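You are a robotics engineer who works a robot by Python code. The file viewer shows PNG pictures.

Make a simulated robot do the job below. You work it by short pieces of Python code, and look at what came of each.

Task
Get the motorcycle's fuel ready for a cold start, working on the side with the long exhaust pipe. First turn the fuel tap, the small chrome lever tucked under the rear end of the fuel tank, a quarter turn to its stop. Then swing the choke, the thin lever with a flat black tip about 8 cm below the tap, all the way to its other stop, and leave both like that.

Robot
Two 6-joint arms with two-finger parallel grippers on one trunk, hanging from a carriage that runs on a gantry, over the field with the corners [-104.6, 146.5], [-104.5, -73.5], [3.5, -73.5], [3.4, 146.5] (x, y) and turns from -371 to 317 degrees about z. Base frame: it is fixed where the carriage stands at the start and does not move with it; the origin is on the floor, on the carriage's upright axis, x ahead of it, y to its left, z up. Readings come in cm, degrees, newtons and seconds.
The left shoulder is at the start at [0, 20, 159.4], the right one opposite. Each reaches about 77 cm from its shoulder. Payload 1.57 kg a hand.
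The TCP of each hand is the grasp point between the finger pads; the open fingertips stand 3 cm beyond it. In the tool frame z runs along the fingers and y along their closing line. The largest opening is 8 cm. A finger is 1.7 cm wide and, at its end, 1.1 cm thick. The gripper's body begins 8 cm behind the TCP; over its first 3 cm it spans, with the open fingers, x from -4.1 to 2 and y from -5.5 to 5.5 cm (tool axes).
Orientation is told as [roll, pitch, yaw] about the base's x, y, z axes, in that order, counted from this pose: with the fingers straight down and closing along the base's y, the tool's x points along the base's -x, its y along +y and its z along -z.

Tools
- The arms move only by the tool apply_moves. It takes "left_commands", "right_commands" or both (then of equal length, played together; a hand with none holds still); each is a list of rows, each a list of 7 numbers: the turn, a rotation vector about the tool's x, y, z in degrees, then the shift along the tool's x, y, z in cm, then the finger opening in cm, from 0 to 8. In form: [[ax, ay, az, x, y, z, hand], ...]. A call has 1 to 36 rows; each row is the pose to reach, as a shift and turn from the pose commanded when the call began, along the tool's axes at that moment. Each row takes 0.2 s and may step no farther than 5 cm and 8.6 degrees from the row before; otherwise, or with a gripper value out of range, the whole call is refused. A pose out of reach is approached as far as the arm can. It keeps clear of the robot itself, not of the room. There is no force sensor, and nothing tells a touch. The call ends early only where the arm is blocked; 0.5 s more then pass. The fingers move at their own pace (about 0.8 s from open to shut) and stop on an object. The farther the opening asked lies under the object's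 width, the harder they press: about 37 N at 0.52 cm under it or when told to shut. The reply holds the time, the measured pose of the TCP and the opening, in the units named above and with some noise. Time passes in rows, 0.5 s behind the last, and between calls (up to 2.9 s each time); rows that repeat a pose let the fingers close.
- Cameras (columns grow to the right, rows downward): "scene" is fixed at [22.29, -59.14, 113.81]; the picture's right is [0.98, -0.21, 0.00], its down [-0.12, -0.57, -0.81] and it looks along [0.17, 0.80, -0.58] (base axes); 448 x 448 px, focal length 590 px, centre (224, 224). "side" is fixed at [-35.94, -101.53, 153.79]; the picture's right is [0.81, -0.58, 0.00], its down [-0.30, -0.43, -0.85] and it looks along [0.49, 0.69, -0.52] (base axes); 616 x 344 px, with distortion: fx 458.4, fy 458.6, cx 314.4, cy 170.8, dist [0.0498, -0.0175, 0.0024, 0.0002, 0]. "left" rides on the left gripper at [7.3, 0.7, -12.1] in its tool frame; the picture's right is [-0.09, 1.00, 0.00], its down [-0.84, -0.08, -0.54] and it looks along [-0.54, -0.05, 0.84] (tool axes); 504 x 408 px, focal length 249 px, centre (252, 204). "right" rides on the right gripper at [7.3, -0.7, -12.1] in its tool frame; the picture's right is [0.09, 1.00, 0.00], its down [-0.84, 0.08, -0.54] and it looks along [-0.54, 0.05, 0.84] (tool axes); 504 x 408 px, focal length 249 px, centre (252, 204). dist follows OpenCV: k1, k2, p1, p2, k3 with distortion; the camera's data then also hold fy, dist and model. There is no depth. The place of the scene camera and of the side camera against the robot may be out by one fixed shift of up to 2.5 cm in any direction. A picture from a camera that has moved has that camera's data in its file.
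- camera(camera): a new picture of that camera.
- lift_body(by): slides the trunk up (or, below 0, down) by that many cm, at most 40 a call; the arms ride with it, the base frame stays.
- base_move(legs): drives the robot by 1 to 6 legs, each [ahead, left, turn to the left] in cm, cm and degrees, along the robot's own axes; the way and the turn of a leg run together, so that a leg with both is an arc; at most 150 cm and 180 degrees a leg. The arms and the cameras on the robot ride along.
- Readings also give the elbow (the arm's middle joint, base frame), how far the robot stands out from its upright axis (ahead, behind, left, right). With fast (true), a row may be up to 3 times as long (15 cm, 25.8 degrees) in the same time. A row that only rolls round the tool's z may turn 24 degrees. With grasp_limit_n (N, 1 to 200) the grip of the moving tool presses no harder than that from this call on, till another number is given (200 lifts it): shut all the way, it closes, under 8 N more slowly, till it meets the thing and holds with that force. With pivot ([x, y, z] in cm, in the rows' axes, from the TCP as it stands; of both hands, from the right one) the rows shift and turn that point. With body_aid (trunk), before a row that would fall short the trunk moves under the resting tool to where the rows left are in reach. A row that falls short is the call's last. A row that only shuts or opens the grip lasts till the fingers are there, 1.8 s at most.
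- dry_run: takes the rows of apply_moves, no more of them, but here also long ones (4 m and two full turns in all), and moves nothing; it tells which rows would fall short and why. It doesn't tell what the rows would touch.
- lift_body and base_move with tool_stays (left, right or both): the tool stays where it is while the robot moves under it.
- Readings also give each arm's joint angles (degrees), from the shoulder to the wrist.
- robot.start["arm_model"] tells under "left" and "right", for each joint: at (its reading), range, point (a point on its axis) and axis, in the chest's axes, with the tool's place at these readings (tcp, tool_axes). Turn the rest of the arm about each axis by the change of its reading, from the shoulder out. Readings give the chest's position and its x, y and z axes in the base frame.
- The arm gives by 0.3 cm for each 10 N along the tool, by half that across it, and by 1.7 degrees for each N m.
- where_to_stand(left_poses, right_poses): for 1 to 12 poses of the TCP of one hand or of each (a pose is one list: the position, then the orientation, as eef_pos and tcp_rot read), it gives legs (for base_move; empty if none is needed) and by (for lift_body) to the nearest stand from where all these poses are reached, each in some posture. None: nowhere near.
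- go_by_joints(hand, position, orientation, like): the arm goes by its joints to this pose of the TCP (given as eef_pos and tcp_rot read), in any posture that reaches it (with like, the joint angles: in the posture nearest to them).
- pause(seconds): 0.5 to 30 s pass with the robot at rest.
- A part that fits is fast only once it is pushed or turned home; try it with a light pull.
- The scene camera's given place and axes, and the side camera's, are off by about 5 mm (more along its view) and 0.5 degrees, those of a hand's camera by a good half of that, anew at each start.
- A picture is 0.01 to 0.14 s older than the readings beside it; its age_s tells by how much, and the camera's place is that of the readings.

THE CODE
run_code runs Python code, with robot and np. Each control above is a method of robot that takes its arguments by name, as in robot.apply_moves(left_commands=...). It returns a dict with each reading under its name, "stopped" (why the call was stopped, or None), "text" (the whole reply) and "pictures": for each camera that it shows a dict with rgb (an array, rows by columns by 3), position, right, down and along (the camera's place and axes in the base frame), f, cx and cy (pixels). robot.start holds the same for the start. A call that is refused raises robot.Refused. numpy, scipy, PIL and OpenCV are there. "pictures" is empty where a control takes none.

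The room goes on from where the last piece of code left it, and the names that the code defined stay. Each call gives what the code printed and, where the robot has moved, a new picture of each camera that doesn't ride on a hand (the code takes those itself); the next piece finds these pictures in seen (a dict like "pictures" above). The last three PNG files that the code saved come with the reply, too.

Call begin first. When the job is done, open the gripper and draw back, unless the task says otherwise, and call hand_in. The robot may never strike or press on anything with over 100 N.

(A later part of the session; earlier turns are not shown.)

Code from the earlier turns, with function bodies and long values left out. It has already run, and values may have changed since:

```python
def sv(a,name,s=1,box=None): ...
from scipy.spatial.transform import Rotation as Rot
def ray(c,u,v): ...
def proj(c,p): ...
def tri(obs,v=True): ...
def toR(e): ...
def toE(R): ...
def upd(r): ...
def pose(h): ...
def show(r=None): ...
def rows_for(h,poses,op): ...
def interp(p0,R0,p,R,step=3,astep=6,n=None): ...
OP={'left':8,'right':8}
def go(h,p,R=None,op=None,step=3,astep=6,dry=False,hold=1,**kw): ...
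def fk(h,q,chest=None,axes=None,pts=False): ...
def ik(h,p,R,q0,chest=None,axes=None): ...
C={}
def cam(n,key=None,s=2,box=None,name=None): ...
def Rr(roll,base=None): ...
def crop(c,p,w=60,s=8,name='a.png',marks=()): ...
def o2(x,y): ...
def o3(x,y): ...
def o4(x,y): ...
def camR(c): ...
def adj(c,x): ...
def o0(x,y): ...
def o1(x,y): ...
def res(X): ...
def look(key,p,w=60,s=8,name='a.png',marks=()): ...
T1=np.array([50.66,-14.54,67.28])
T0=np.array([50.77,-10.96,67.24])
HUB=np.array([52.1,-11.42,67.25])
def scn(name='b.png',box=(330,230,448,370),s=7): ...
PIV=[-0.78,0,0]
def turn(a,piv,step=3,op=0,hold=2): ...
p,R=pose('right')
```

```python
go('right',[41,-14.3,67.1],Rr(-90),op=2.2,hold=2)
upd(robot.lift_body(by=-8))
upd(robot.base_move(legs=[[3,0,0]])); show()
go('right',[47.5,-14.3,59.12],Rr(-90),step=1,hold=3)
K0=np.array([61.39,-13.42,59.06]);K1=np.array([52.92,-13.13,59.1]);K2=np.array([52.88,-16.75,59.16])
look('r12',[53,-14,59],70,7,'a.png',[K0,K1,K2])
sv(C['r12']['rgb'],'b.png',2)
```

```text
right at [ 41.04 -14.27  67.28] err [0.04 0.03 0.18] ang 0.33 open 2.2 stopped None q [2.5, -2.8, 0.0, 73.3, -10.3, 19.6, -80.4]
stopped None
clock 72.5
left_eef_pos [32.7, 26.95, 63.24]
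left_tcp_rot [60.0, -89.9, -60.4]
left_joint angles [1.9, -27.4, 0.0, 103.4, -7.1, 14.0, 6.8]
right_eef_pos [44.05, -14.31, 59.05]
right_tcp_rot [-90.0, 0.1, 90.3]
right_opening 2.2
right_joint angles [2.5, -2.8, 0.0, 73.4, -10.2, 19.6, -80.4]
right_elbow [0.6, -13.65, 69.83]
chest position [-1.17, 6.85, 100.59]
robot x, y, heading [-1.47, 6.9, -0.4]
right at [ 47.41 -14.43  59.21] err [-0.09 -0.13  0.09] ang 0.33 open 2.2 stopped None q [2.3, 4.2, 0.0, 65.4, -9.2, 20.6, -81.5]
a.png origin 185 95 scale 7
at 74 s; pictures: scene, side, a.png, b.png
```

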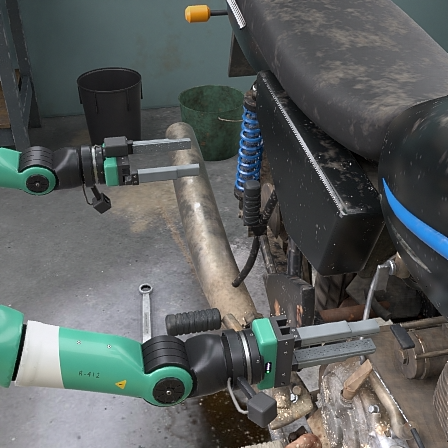

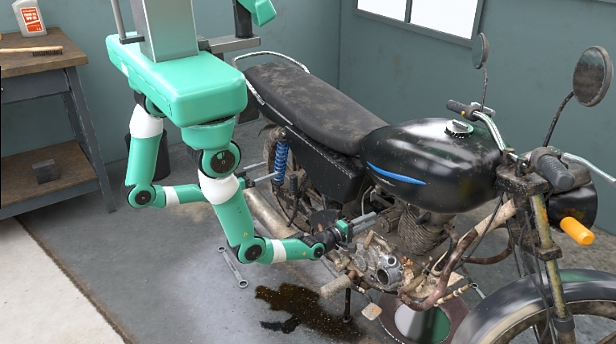

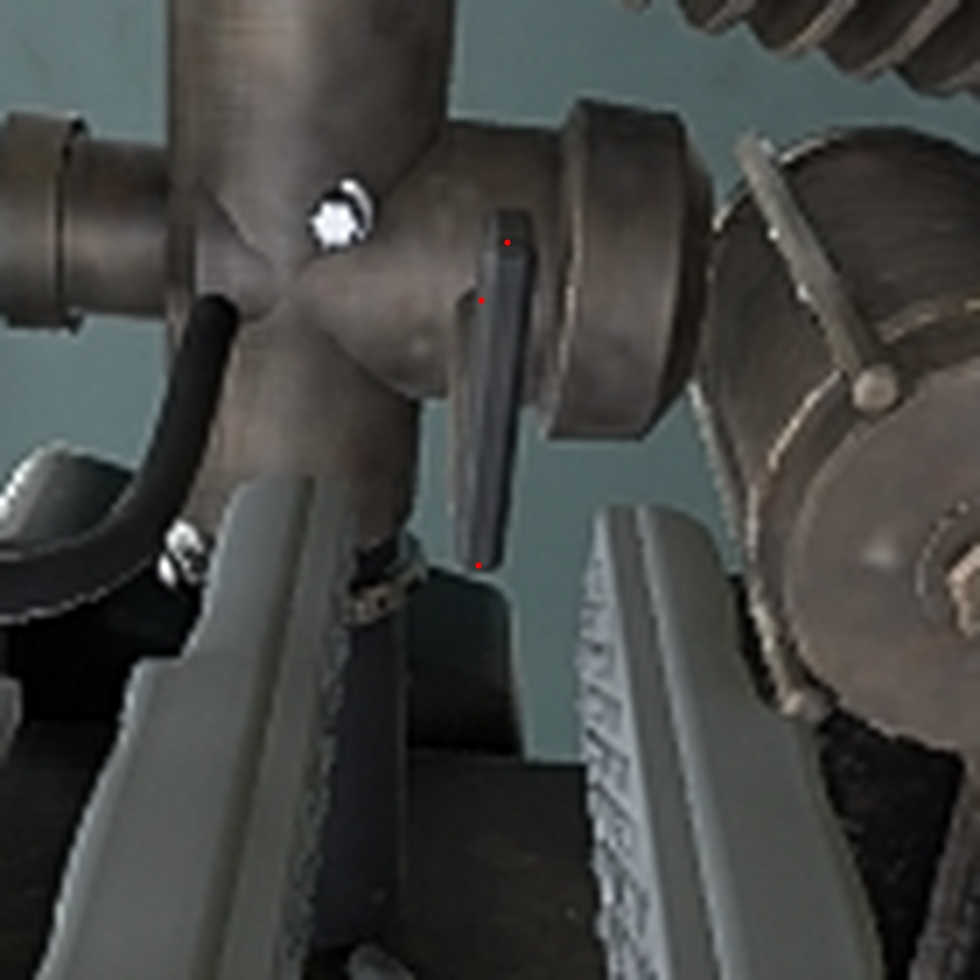

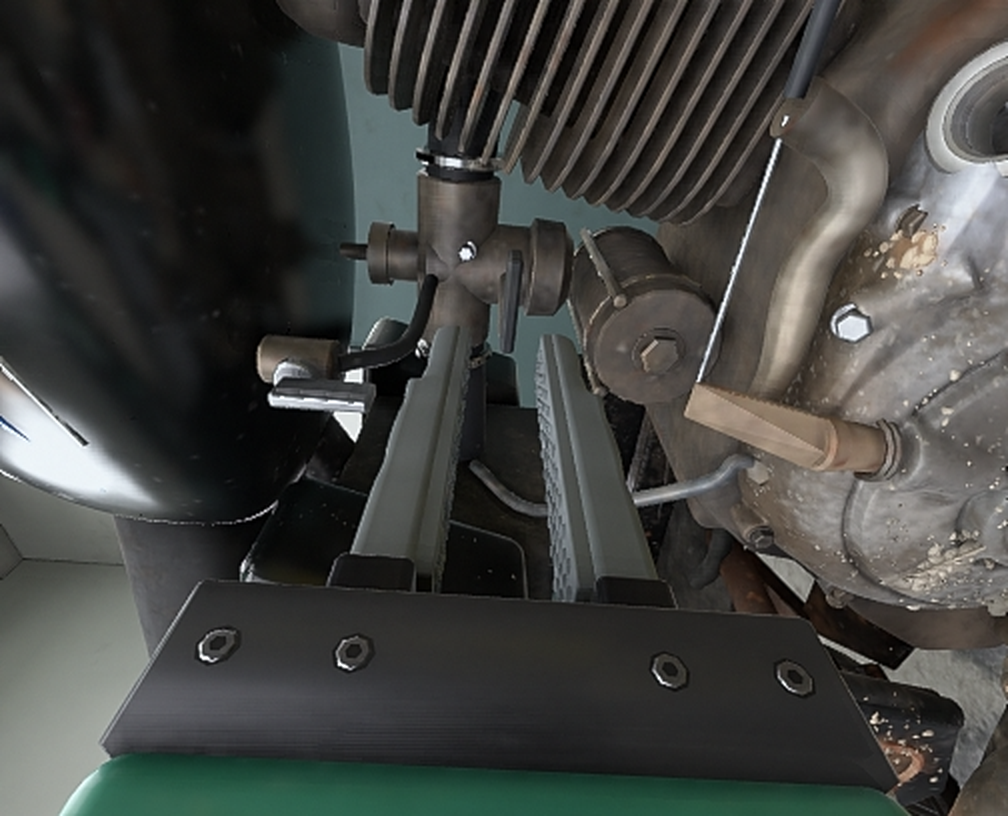

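```python
go('right',[51.05,-14.3,59.1],Rr(-90),step=0.6,hold=3)
look('r13',[53,-14,59],55,8,'a.png',[K0,K1,K2])
r=upd(robot.apply_moves(right_commands=[[0,0,0,0,0,0,0]]*4,grasp_limit_n=15)); OP['right']=0
print(r['right_opening'],r['right_eef_pos'],r['right_tcp_rot'],r['stopped'])
look('r14',[53,-14,59],55,8,'b.png',[K0,K1,K2])
scn('c.png')
```

```text
right at [ 51.   -14.32  59.22] err [-0.05 -0.02  0.12] ang 0.41 open 2.2 stopped None q [1.3, 12.4, 0.0, 54.1, -4.3, 23.5, -86.1]
a.png origin 200 131 scale 8
0.61 [50.97, -14.29, 59.07] [-89.7, 0.0, 89.6] None
b.png origin 200 132 scale 8
at 78 s; pictures: scene, side, a.png, b.png, c.png
```

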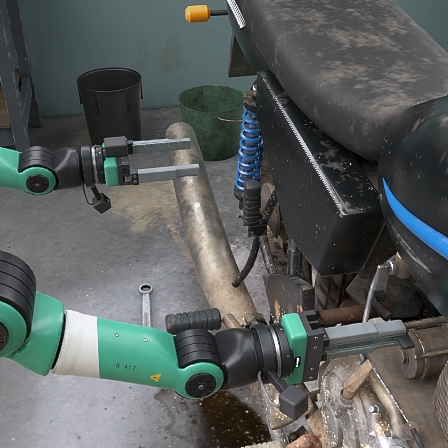

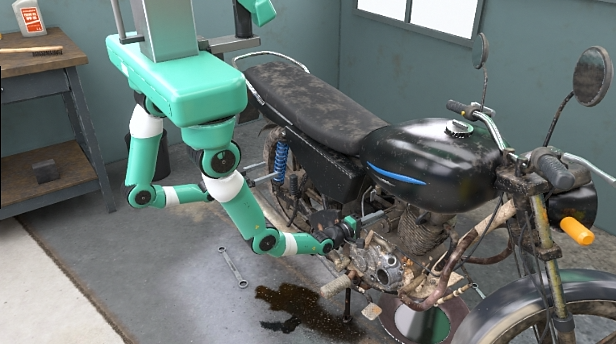

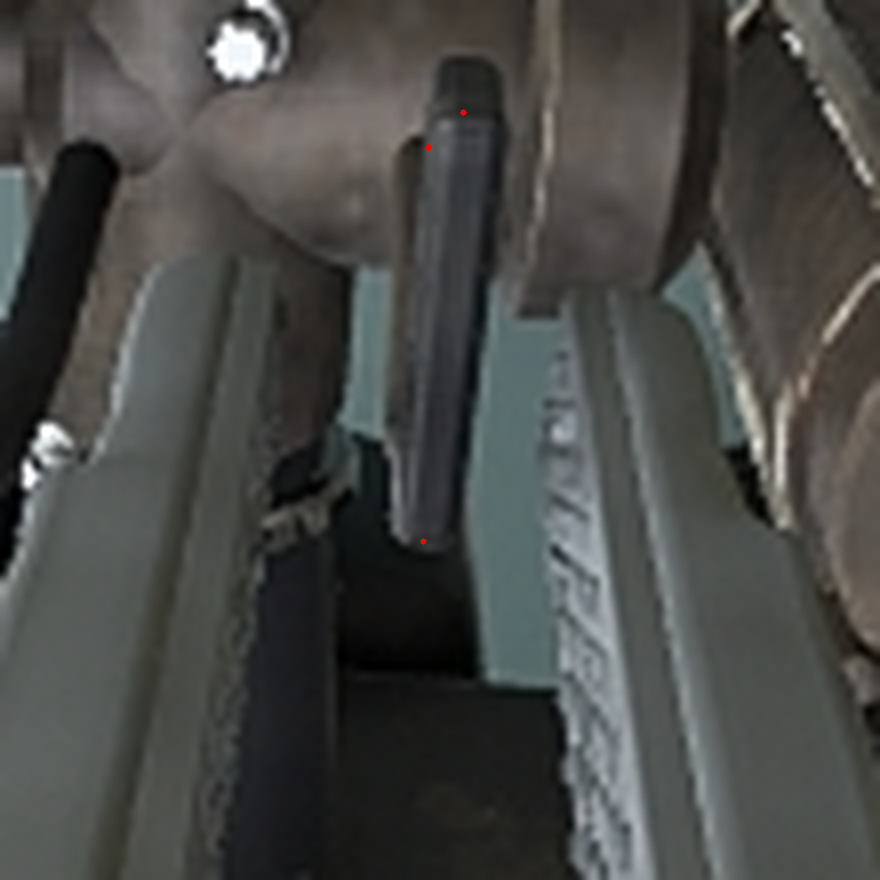

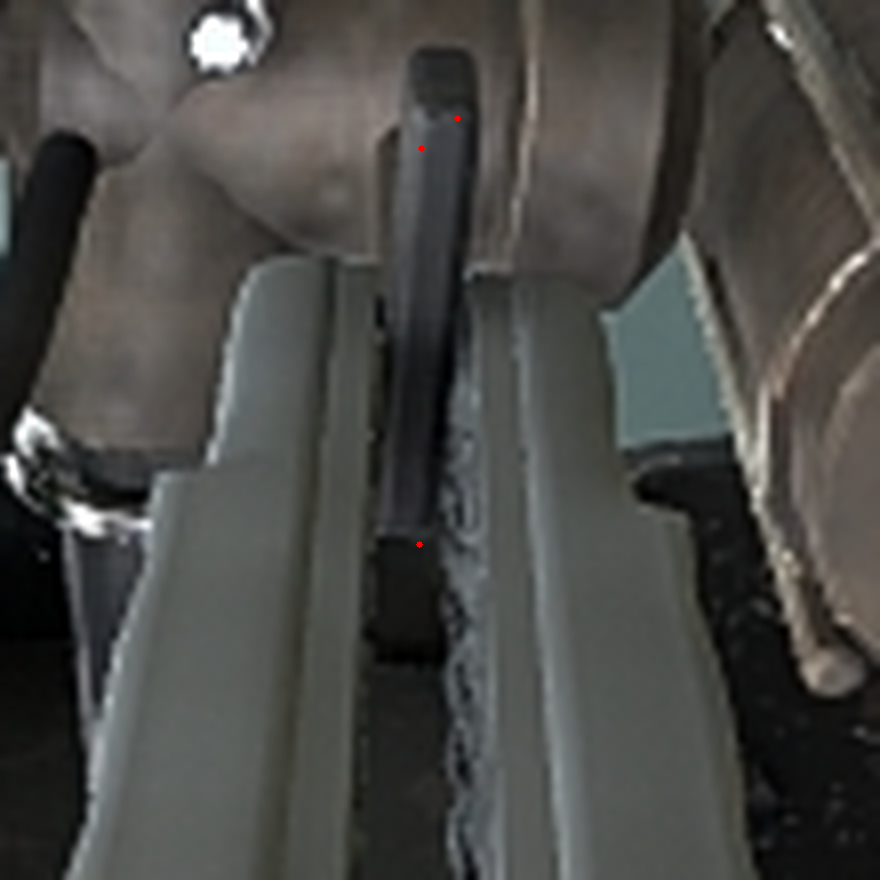

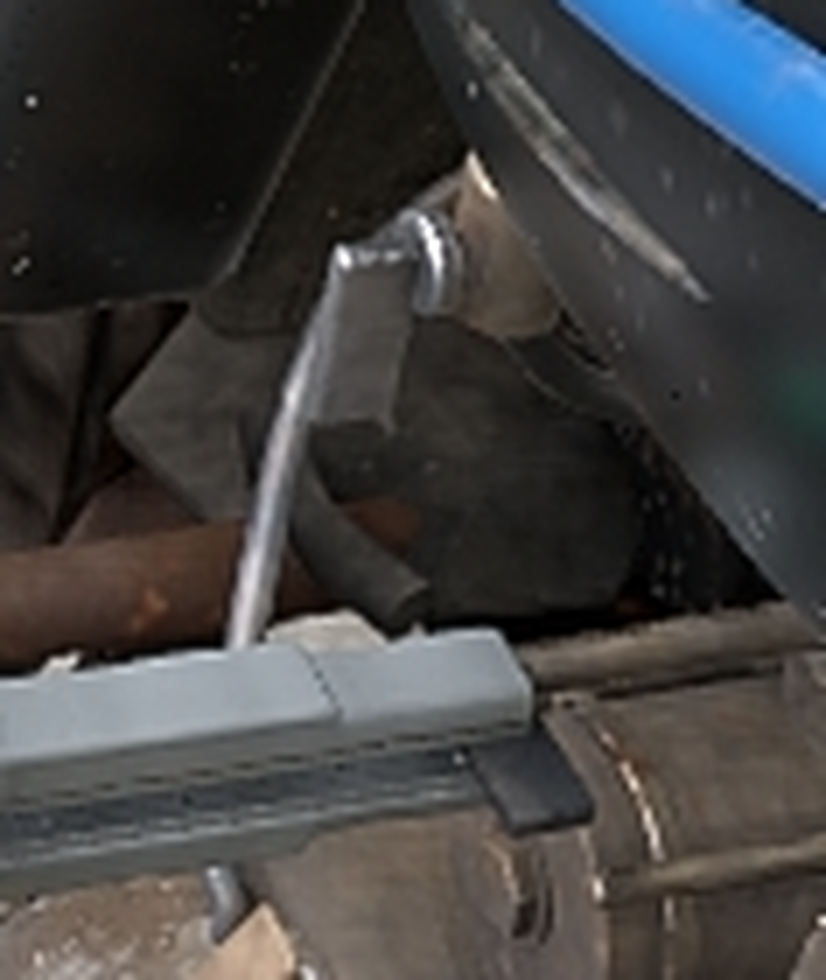

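```python
PK=[-0.85,0,0]
turn(-5,PK,step=1.3)
look('r15',[53,-14,59],55,8,'a.png',[K0,K1,K2])
```

```text
open 0.62 p [ 51.15 -14.34  59.18] pivot [ 51.16 -13.49  59.11] roll -94.7 z [ 1.   -0.01 -0.  ] None [1.3, 12.4, 0.0, 54.1, -3.9, 23.2, -91.3]
a.png origin 199 132 scale 8
at 79 s; pictures: scene, side, a.png
```

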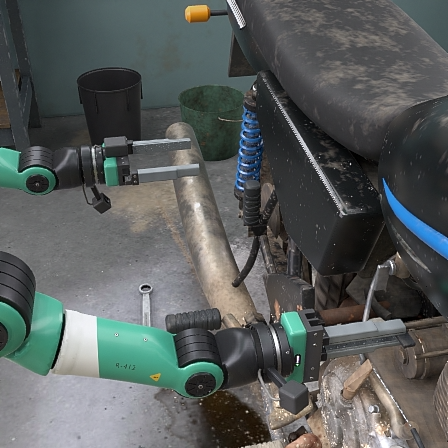

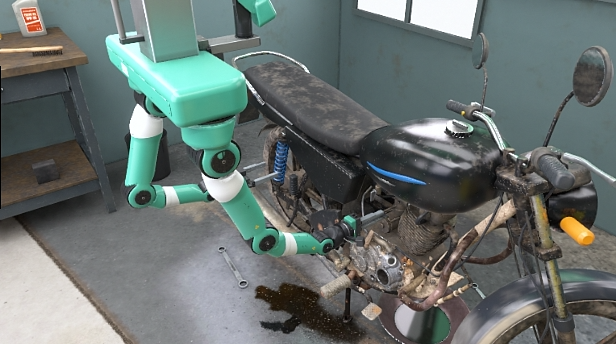

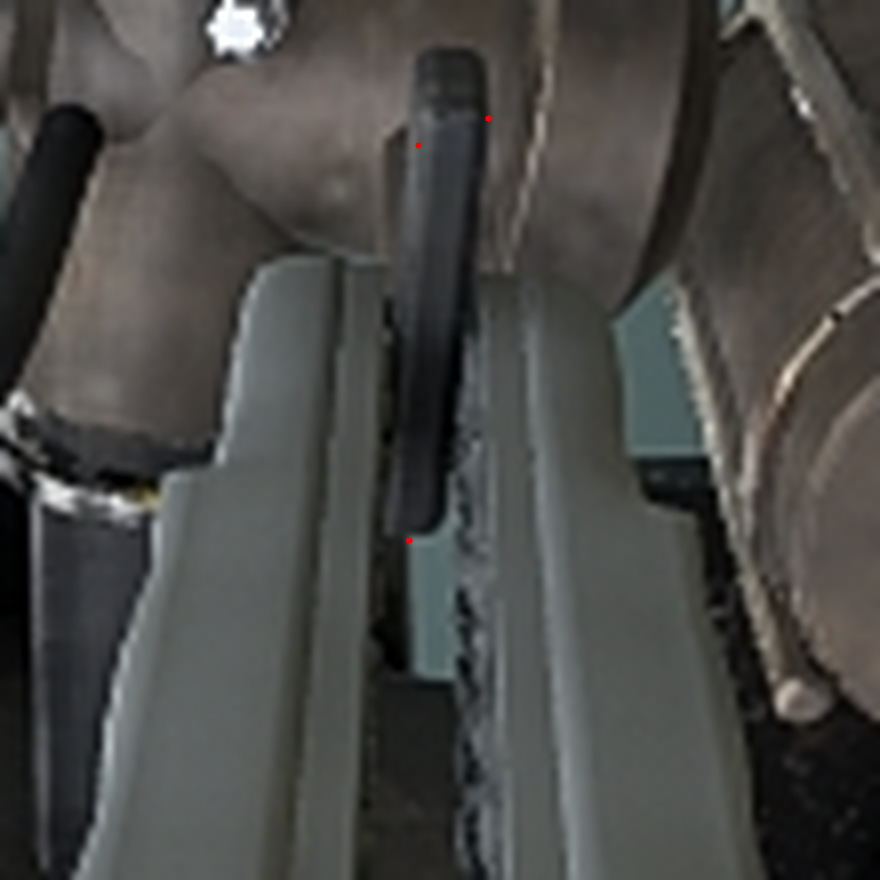

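```python
for i in range(9):
    r=turn(-5,PK,step=1.7)
    if r['right_opening']>0.66 or r['stopped']: break
look('r16',[53,-14,59.5],55,8,'a.png',[K0,K1,K2])
scn('c.png')
```

```text
open 0.62 p [ 51.02 -14.21  59.23] pivot [ 51.03 -13.37  59.08] roll -99.9 z [ 1.   -0.01 -0.01] None [1.2, 12.3, 0.0, 54.6, -3.6, 22.8, -96.6]
open 0.61 p [ 51.11 -14.33  59.28] pivot [ 51.12 -13.51  59.06] roll -104.7 z [ 1.   -0.01 -0.01] None [1.0, 12.3, 0.0, 54.4, -3.0, 23.2, -101.9]
open 0.61 p [ 51.1  -14.18  59.23] pivot [ 51.11 -13.38  58.94] roll -109.7 z [ 1.   -0.01 -0.  ] None [1.0, 12.3, 0.0, 54.5, -2.9, 23.2, -107.1]
open 0.62 p [ 51.08 -14.11  59.34] pivot [ 51.09 -13.34  58.98] roll -114.7 z [ 1.   -0.01 -0.  ] None [0.9, 12.2, 0.0, 55.2, -2.5, 22.4, -112.4]
open 0.62 p [ 51.09 -14.09  59.47] pivot [ 51.1  -13.35  59.05] roll -119.7 z [ 1.   -0.01 -0.  ] None [0.8, 12.1, 0.0, 55.5, -2.4, 22.2, -117.5]
open 0.62 p [ 51.03 -14.17  59.44] pivot [ 51.04 -13.47  58.96] roll -124.6 z [ 1.   -0.01 -0.  ] None [0.7, 12.0, 0.0, 55.7, -2.2, 22.1, -122.7]
open 0.61 p [ 51.03 -14.13  59.49] pivot [ 51.04 -13.48  58.94] roll -130.0 z [ 1.   -0.01 -0.  ] None [0.8, 11.9, 0.0, 55.7, -2.5, 22.4, -127.7]
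open 0.61 p [ 50.96 -13.97  59.58] pivot [ 50.97 -13.37  58.98] roll -134.9 z [ 1.   -0.01 -0.  ] None [0.7, 11.8, 0.0, 56.0, -2.3, 22.2, -132.7]
open 0.62 p [ 51.07 -14.04  59.6 ] pivot [ 51.07 -13.49  58.95] roll -139.7 z [ 1.   -0.01 -0.  ] None [0.5, 11.6, 0.0, 56.6, -1.8, 21.5, -138.0]
a.png origin 199 130 scale 8
at 89 s; pictures: scene, side, a.png, c.png
```

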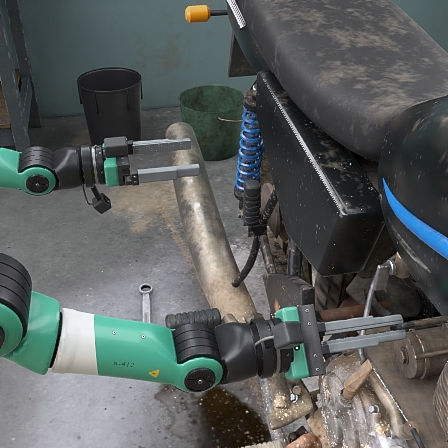

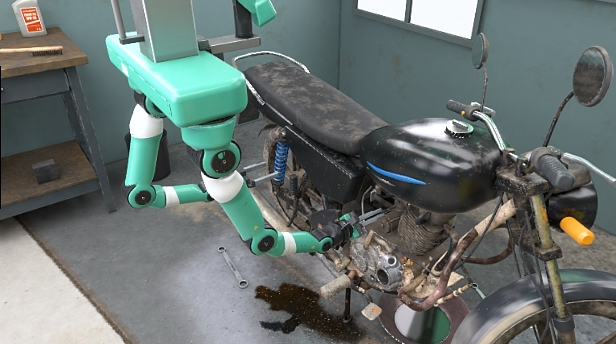

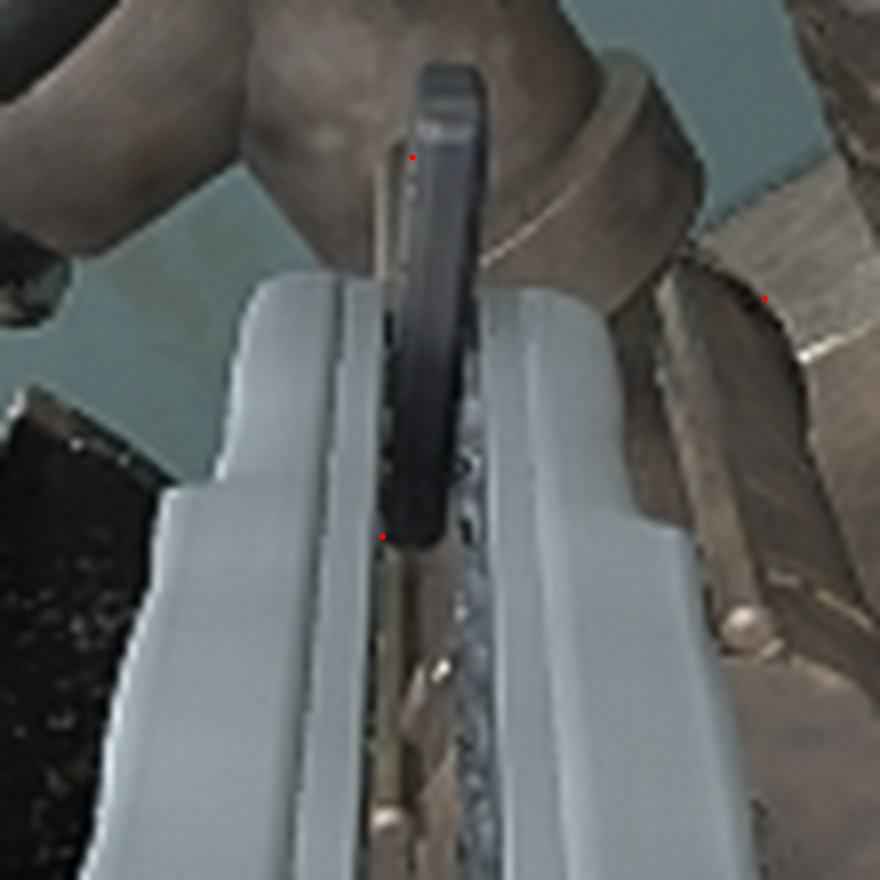

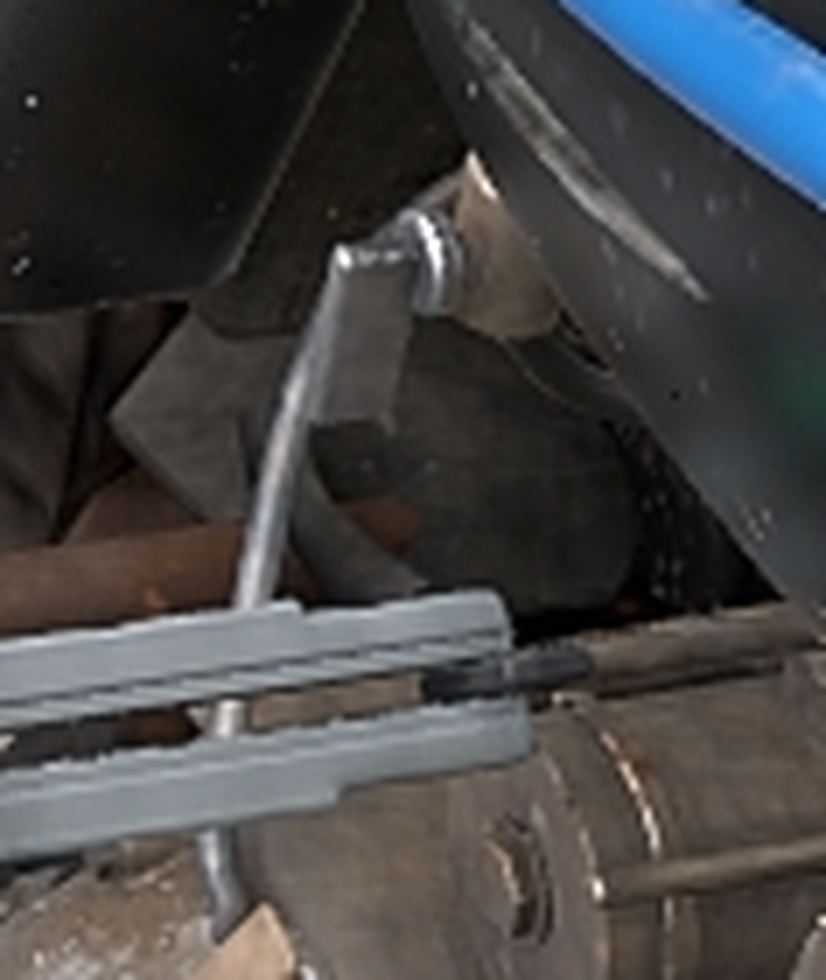

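```python
for i in range(10):
    r=turn(-3,PK,step=1.5)
    if r['right_opening']>0.66 or r['stopped']: break
look('r17',[53,-14,59.5],55,8,'a.png',[K0,K1,K2])
scn('c.png')
```

```text
open 0.66 p [ 51.07 -14.03  59.59] pivot [ 51.07 -13.51  58.92] roll -142.1 z [ 1.   -0.01  0.  ] None [0.5, 11.8, 0.0, 56.2, -1.9, 22.1, -140.4]
open 0.76 p [ 51.07 -14.02  59.6 ] pivot [ 51.07 -13.53  58.9 ] roll -145.2 z [ 1.   -0.01 -0.  ] None [0.4, 11.6, 0.0, 56.6, -1.5, 21.5, -143.7]
a.png origin 198 129 scale 8
at 91 s; pictures: scene, side, a.png, c.png
```

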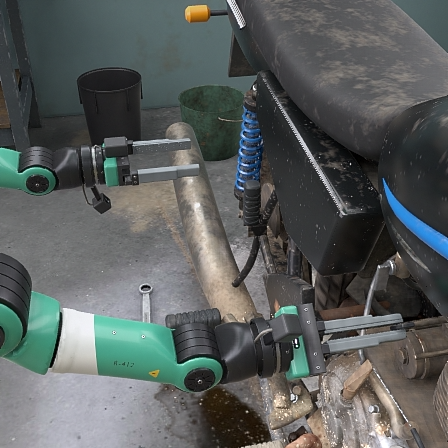

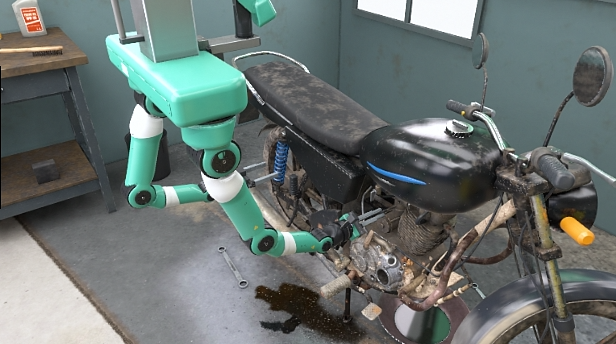

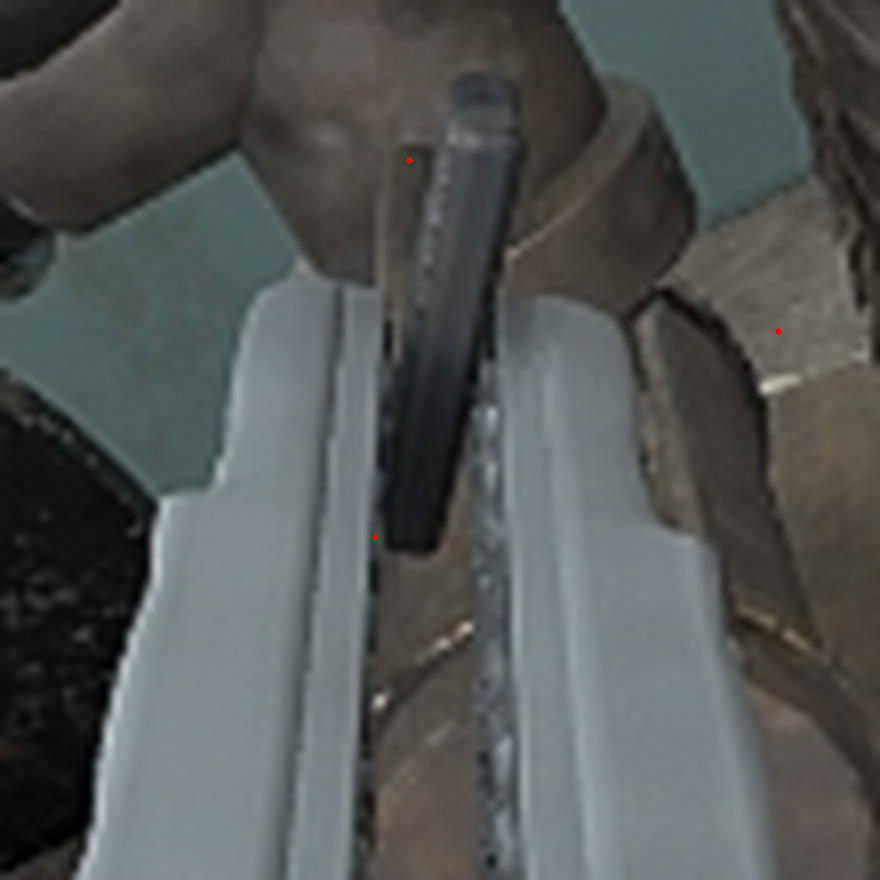

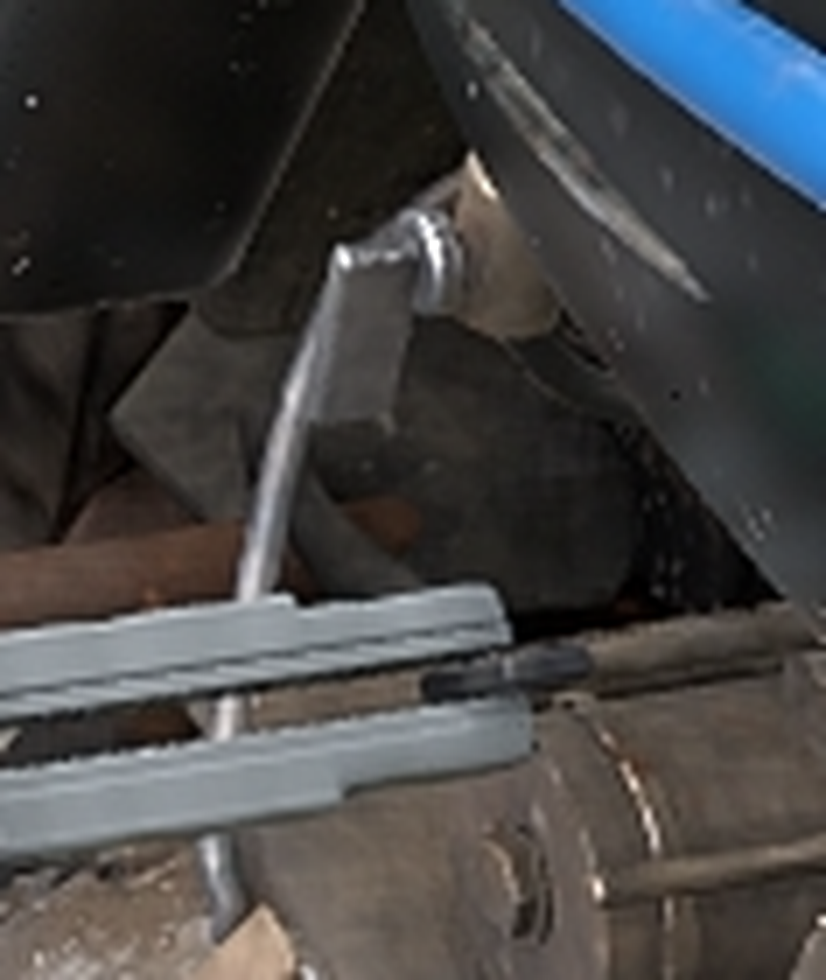

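```python
r=upd(robot.apply_moves(right_commands=[[0,0,0,0,0,0,0]]*5,grasp_limit_n=27))
p,R=pose('right');print(r['right_opening'],p,np.degrees(np.arctan2(R[1,0],-R[2,0])))
look('r18',[53,-14,59.5],55,8,'a.png',[K0,K1,K2])
scn('c.png')
```

```text
0.72 [ 51.07 -14.03  59.59] -145.00065603180263
a.png origin 198 129 scale 8
at 92 s; pictures: scene, side, a.png, c.png
```

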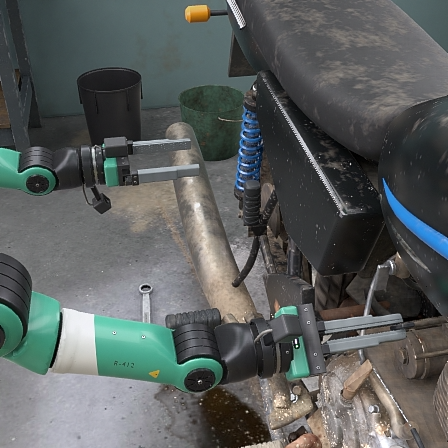

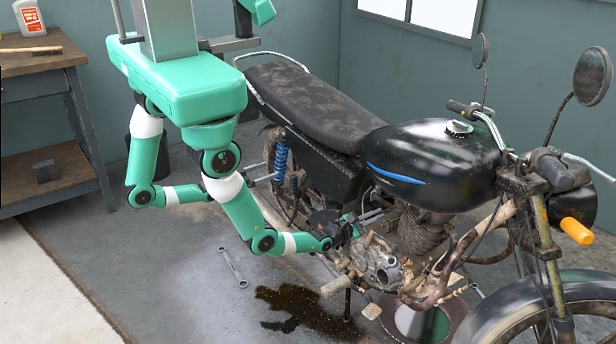

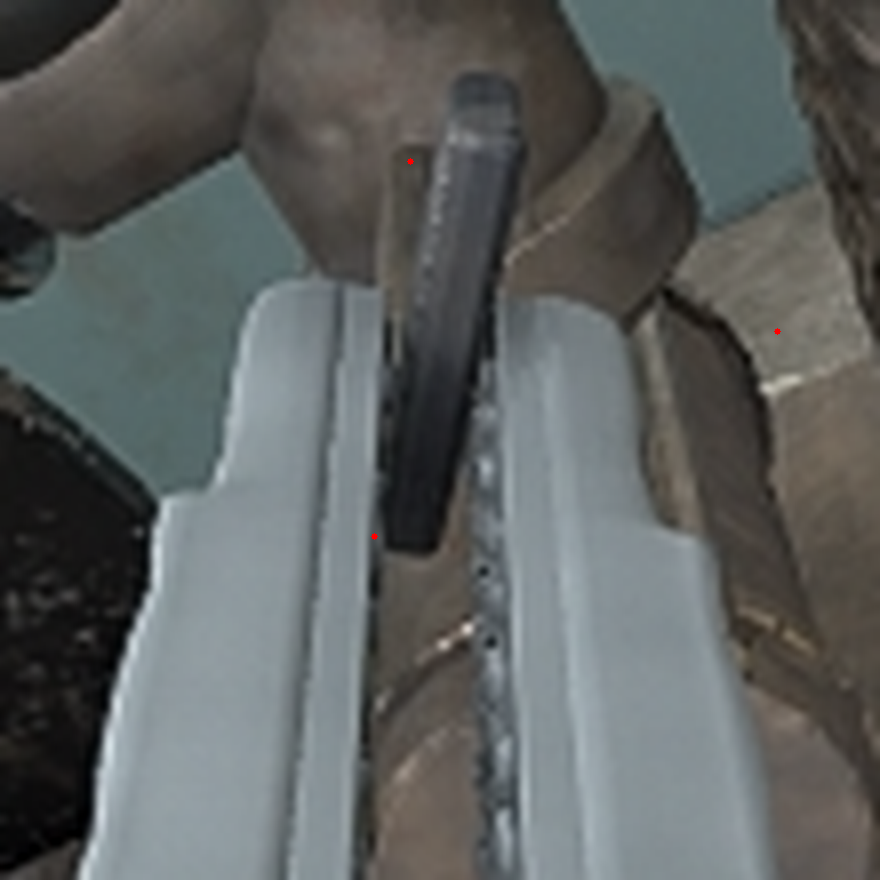

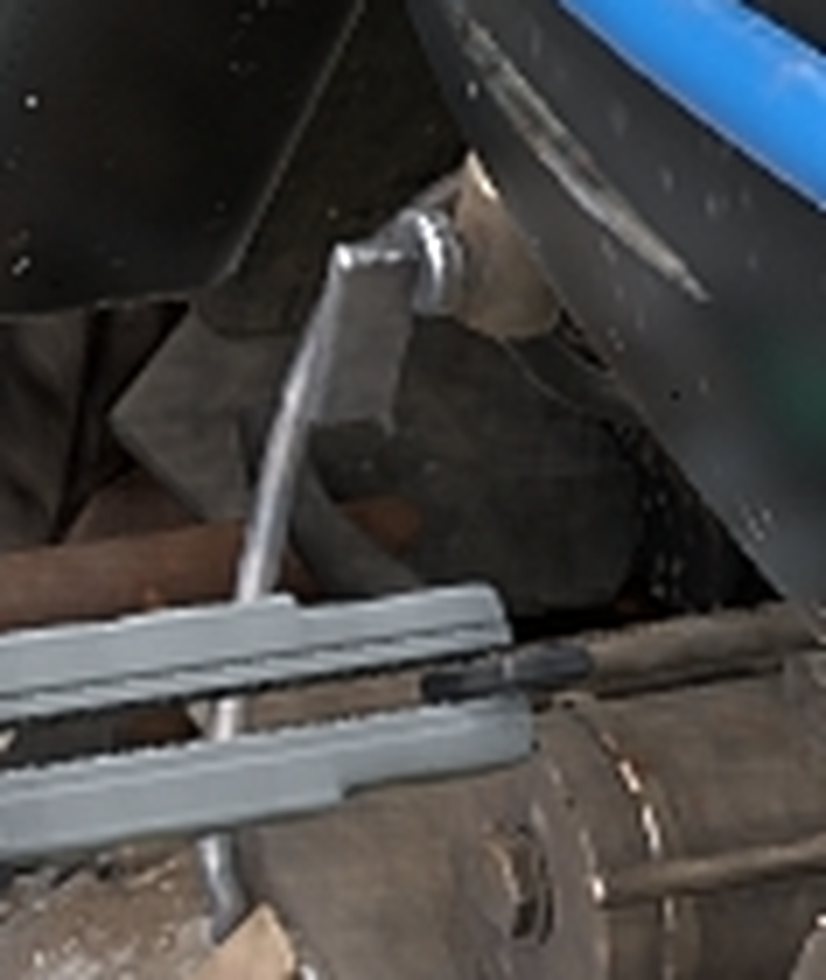

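```python
r=upd(robot.apply_moves(right_commands=[[0,0,0,0,0,0,2.2]]*3)); OP['right']=2.2
p,R=pose('right')
go('right',[44,p[1],p[2]],R,step=1,hold=1)
go('right',[42,-13,63],Rr(-90),op=8,step=1,hold=3)
upd(robot.pause(seconds=3))
def rotx(p,c,a): return np.array(c)+Rot.from_euler('x',a,degrees=True).apply(np.array(p)-c)
KA=np.array([52.9,-13.45,59.08])
M=[rotx(K1,KA,-50),rotx(K2,KA,-50),rotx(T0,HUB,90),rotx(T1,HUB,90)]
look('r19',[53,-13,63],60,8,'a.png',M)
go('right',[42,-13,63],Rr(0),hold=3)
look('r20',[53,-13,63],60,8,'b.png',M)
scn('c.png')
```

```text
right at [ 43.88 -13.65  59.87] err [-0.12  0.22  0.11] ang 0.35 open 2.22 stopped None q [0.5, -3.6, 0.0, 75.9, -2.2, 17.9, -144.0]
right at [ 42.   -13.17  63.13] err [ 0.   -0.17  0.13] ang 0.47 open 8.02 stopped None q [-0.4, -9.6, 0.0, 90.6, -2.9, 8.8, -86.9]
a.png origin 192 80 scale 8
right at [ 42.11 -12.99  62.79] err [ 0.11  0.01 -0.21] ang 0.28 open 8.02 stopped None q [-1.1, -9.2, 0.0, 89.1, 2.6, 10.3, -2.6]
b.png origin 191 80 scale 8
at 105 s; pictures: scene, side, a.png, b.png, c.png
```

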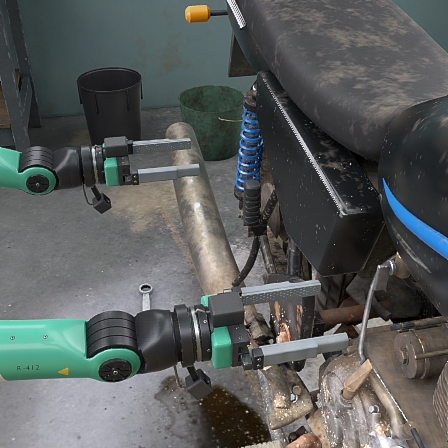

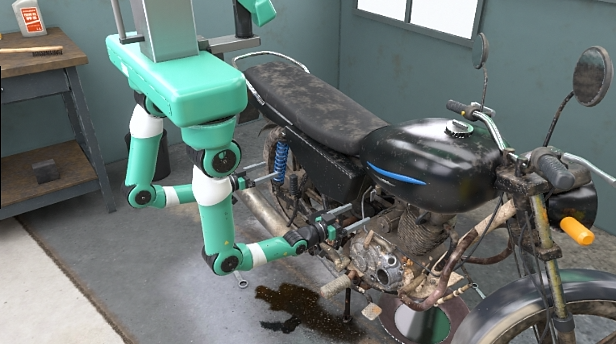

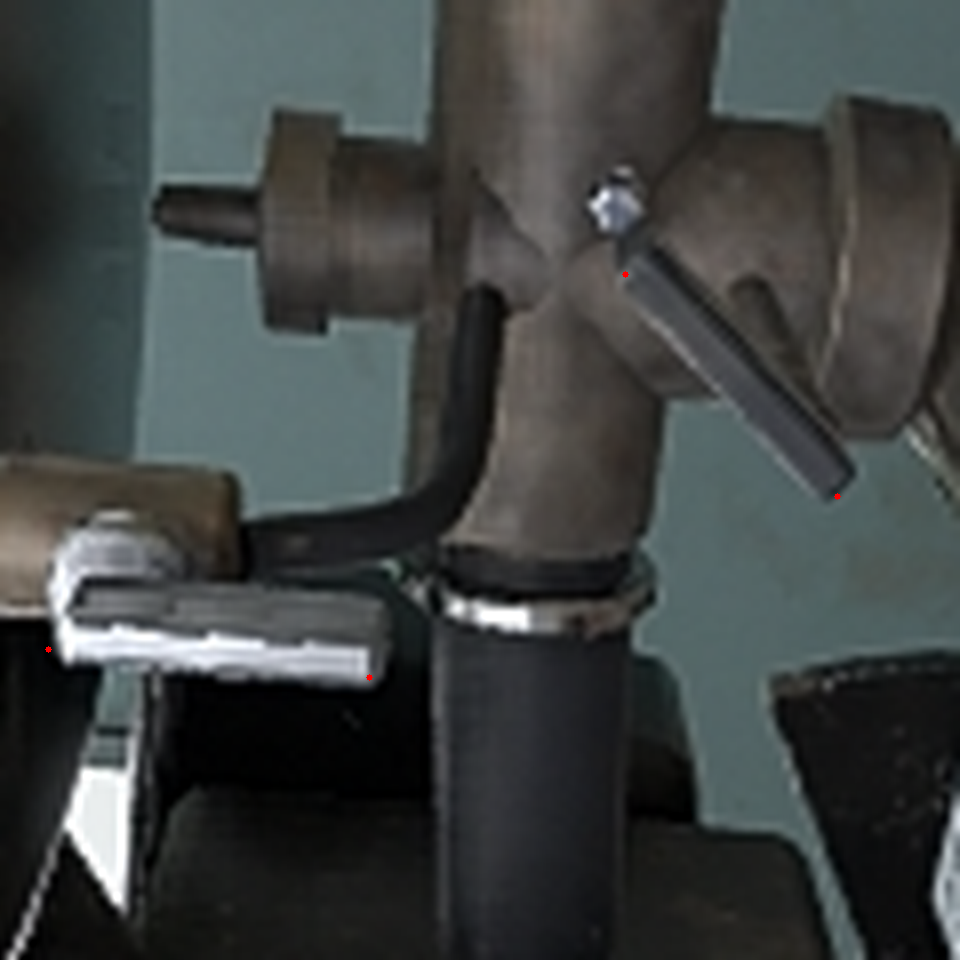

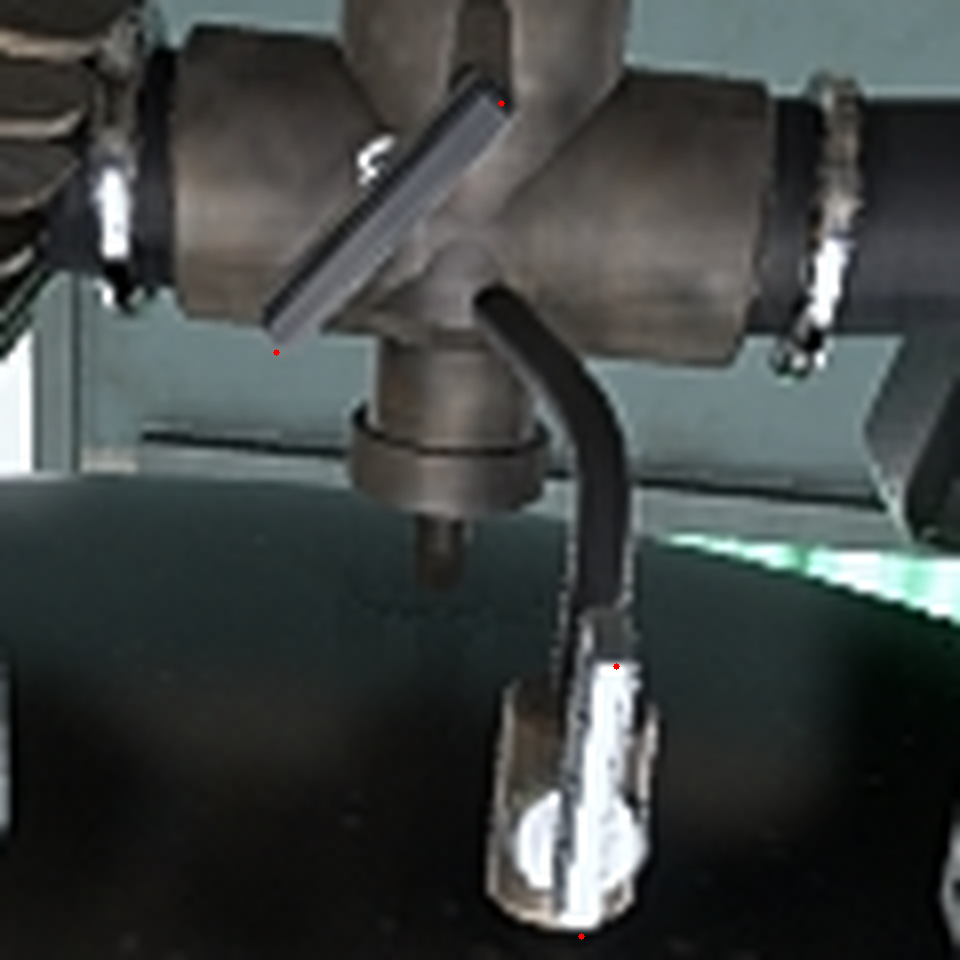

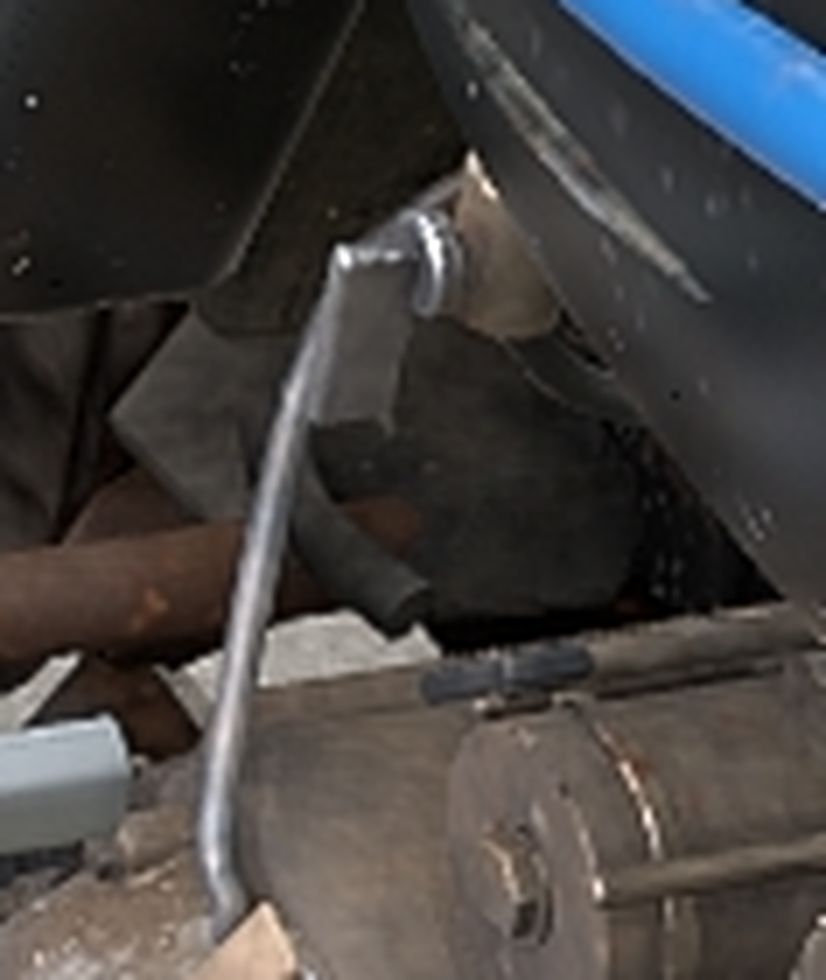

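```python
upd(robot.base_move(legs=[[-22,0,0]])); upd(robot.lift_body(by=8)); upd(robot.pause(seconds=3)); show()
look('r21',[53,-13,63],40,10,'a.png',M)
scn('c.png')
```

```text
stopped None
clock 111.5
left_eef_pos [10.7, 27.12, 71.17]
left_tcp_rot [47.4, -90.0, -48.1]
left_joint angles [2.0, -27.4, 0.0, 103.4, -7.4, 14.1, 7.1]
right_eef_pos [20.14, -12.78, 70.76]
right_tcp_rot [-174.6, -89.8, 174.3]
right_opening 8.02
right_joint angles [-1.1, -9.2, 0.0, 89.2, 2.3, 10.3, -2.3]
right_elbow [-25.19, -13.03, 78.1]
chest position [-23.21, 7.02, 108.52]
robot x, y, heading [-23.52, 7.55, -0.9]
a.png origin 215 0 scale 10
at 111 s; pictures: scene, side, a.png, c.png
```

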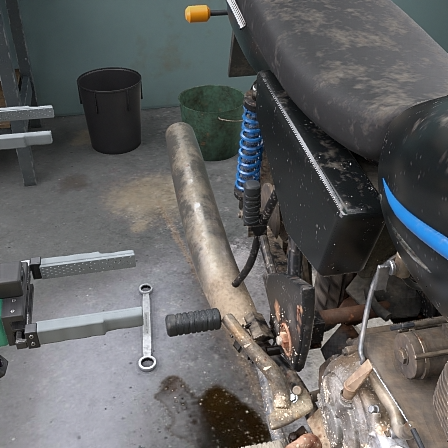

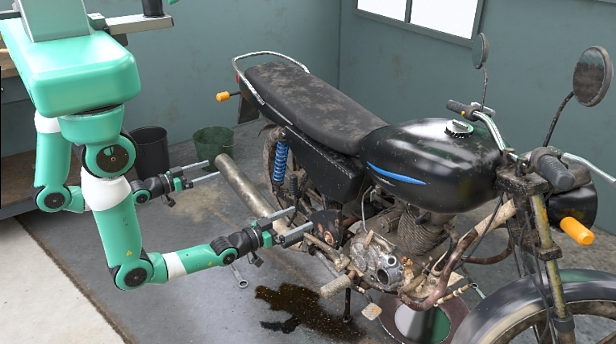

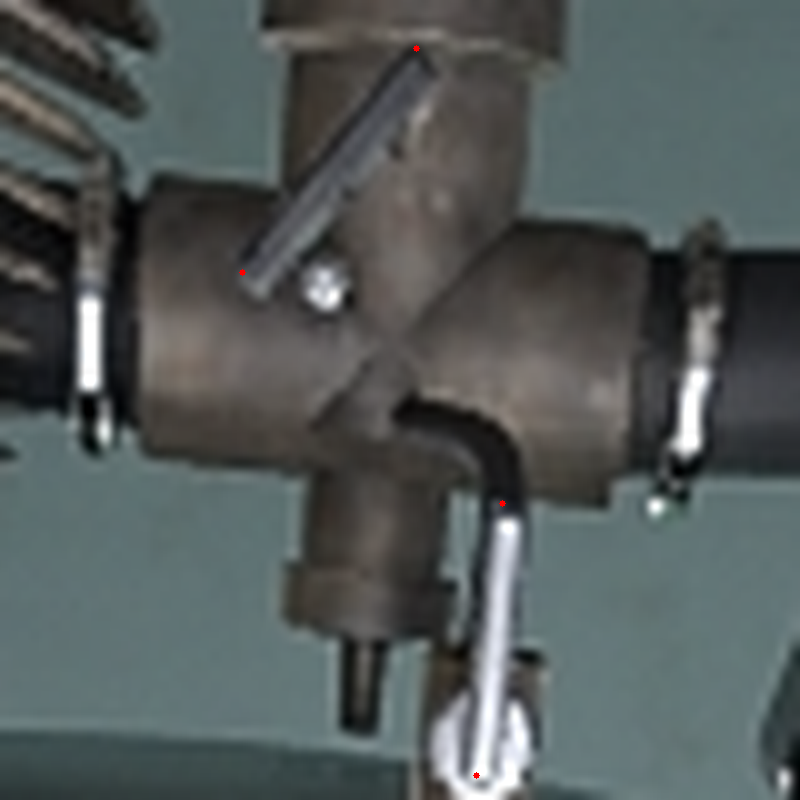

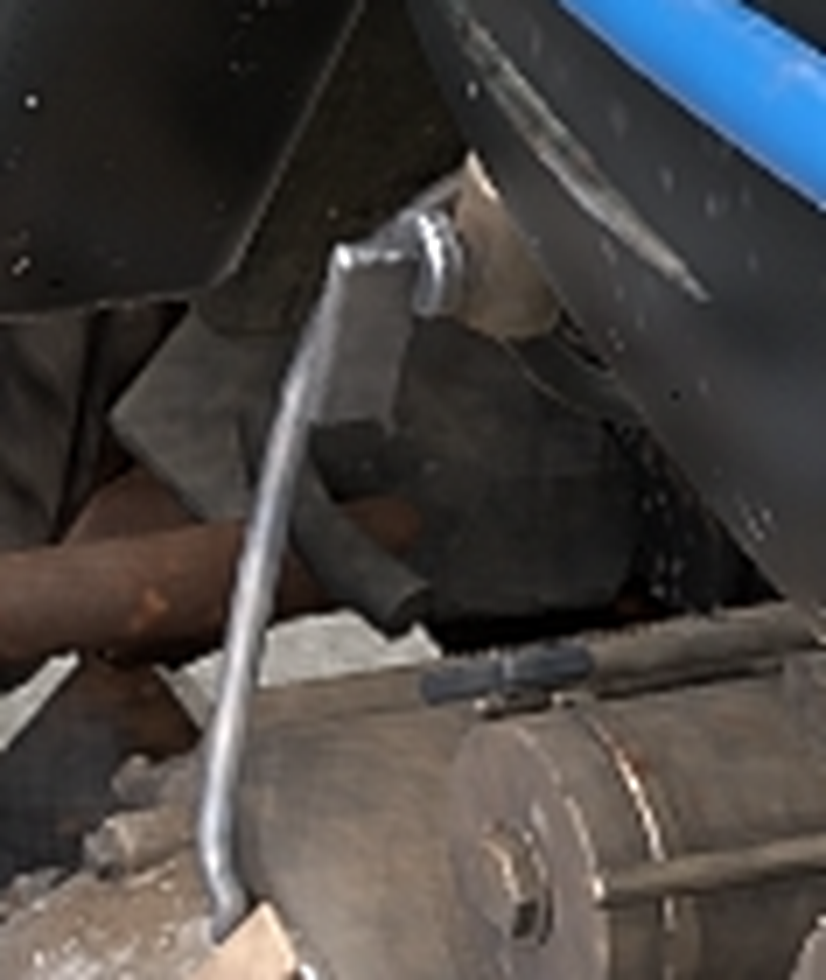

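Request:
hand_in()

```text
Handed in.
```

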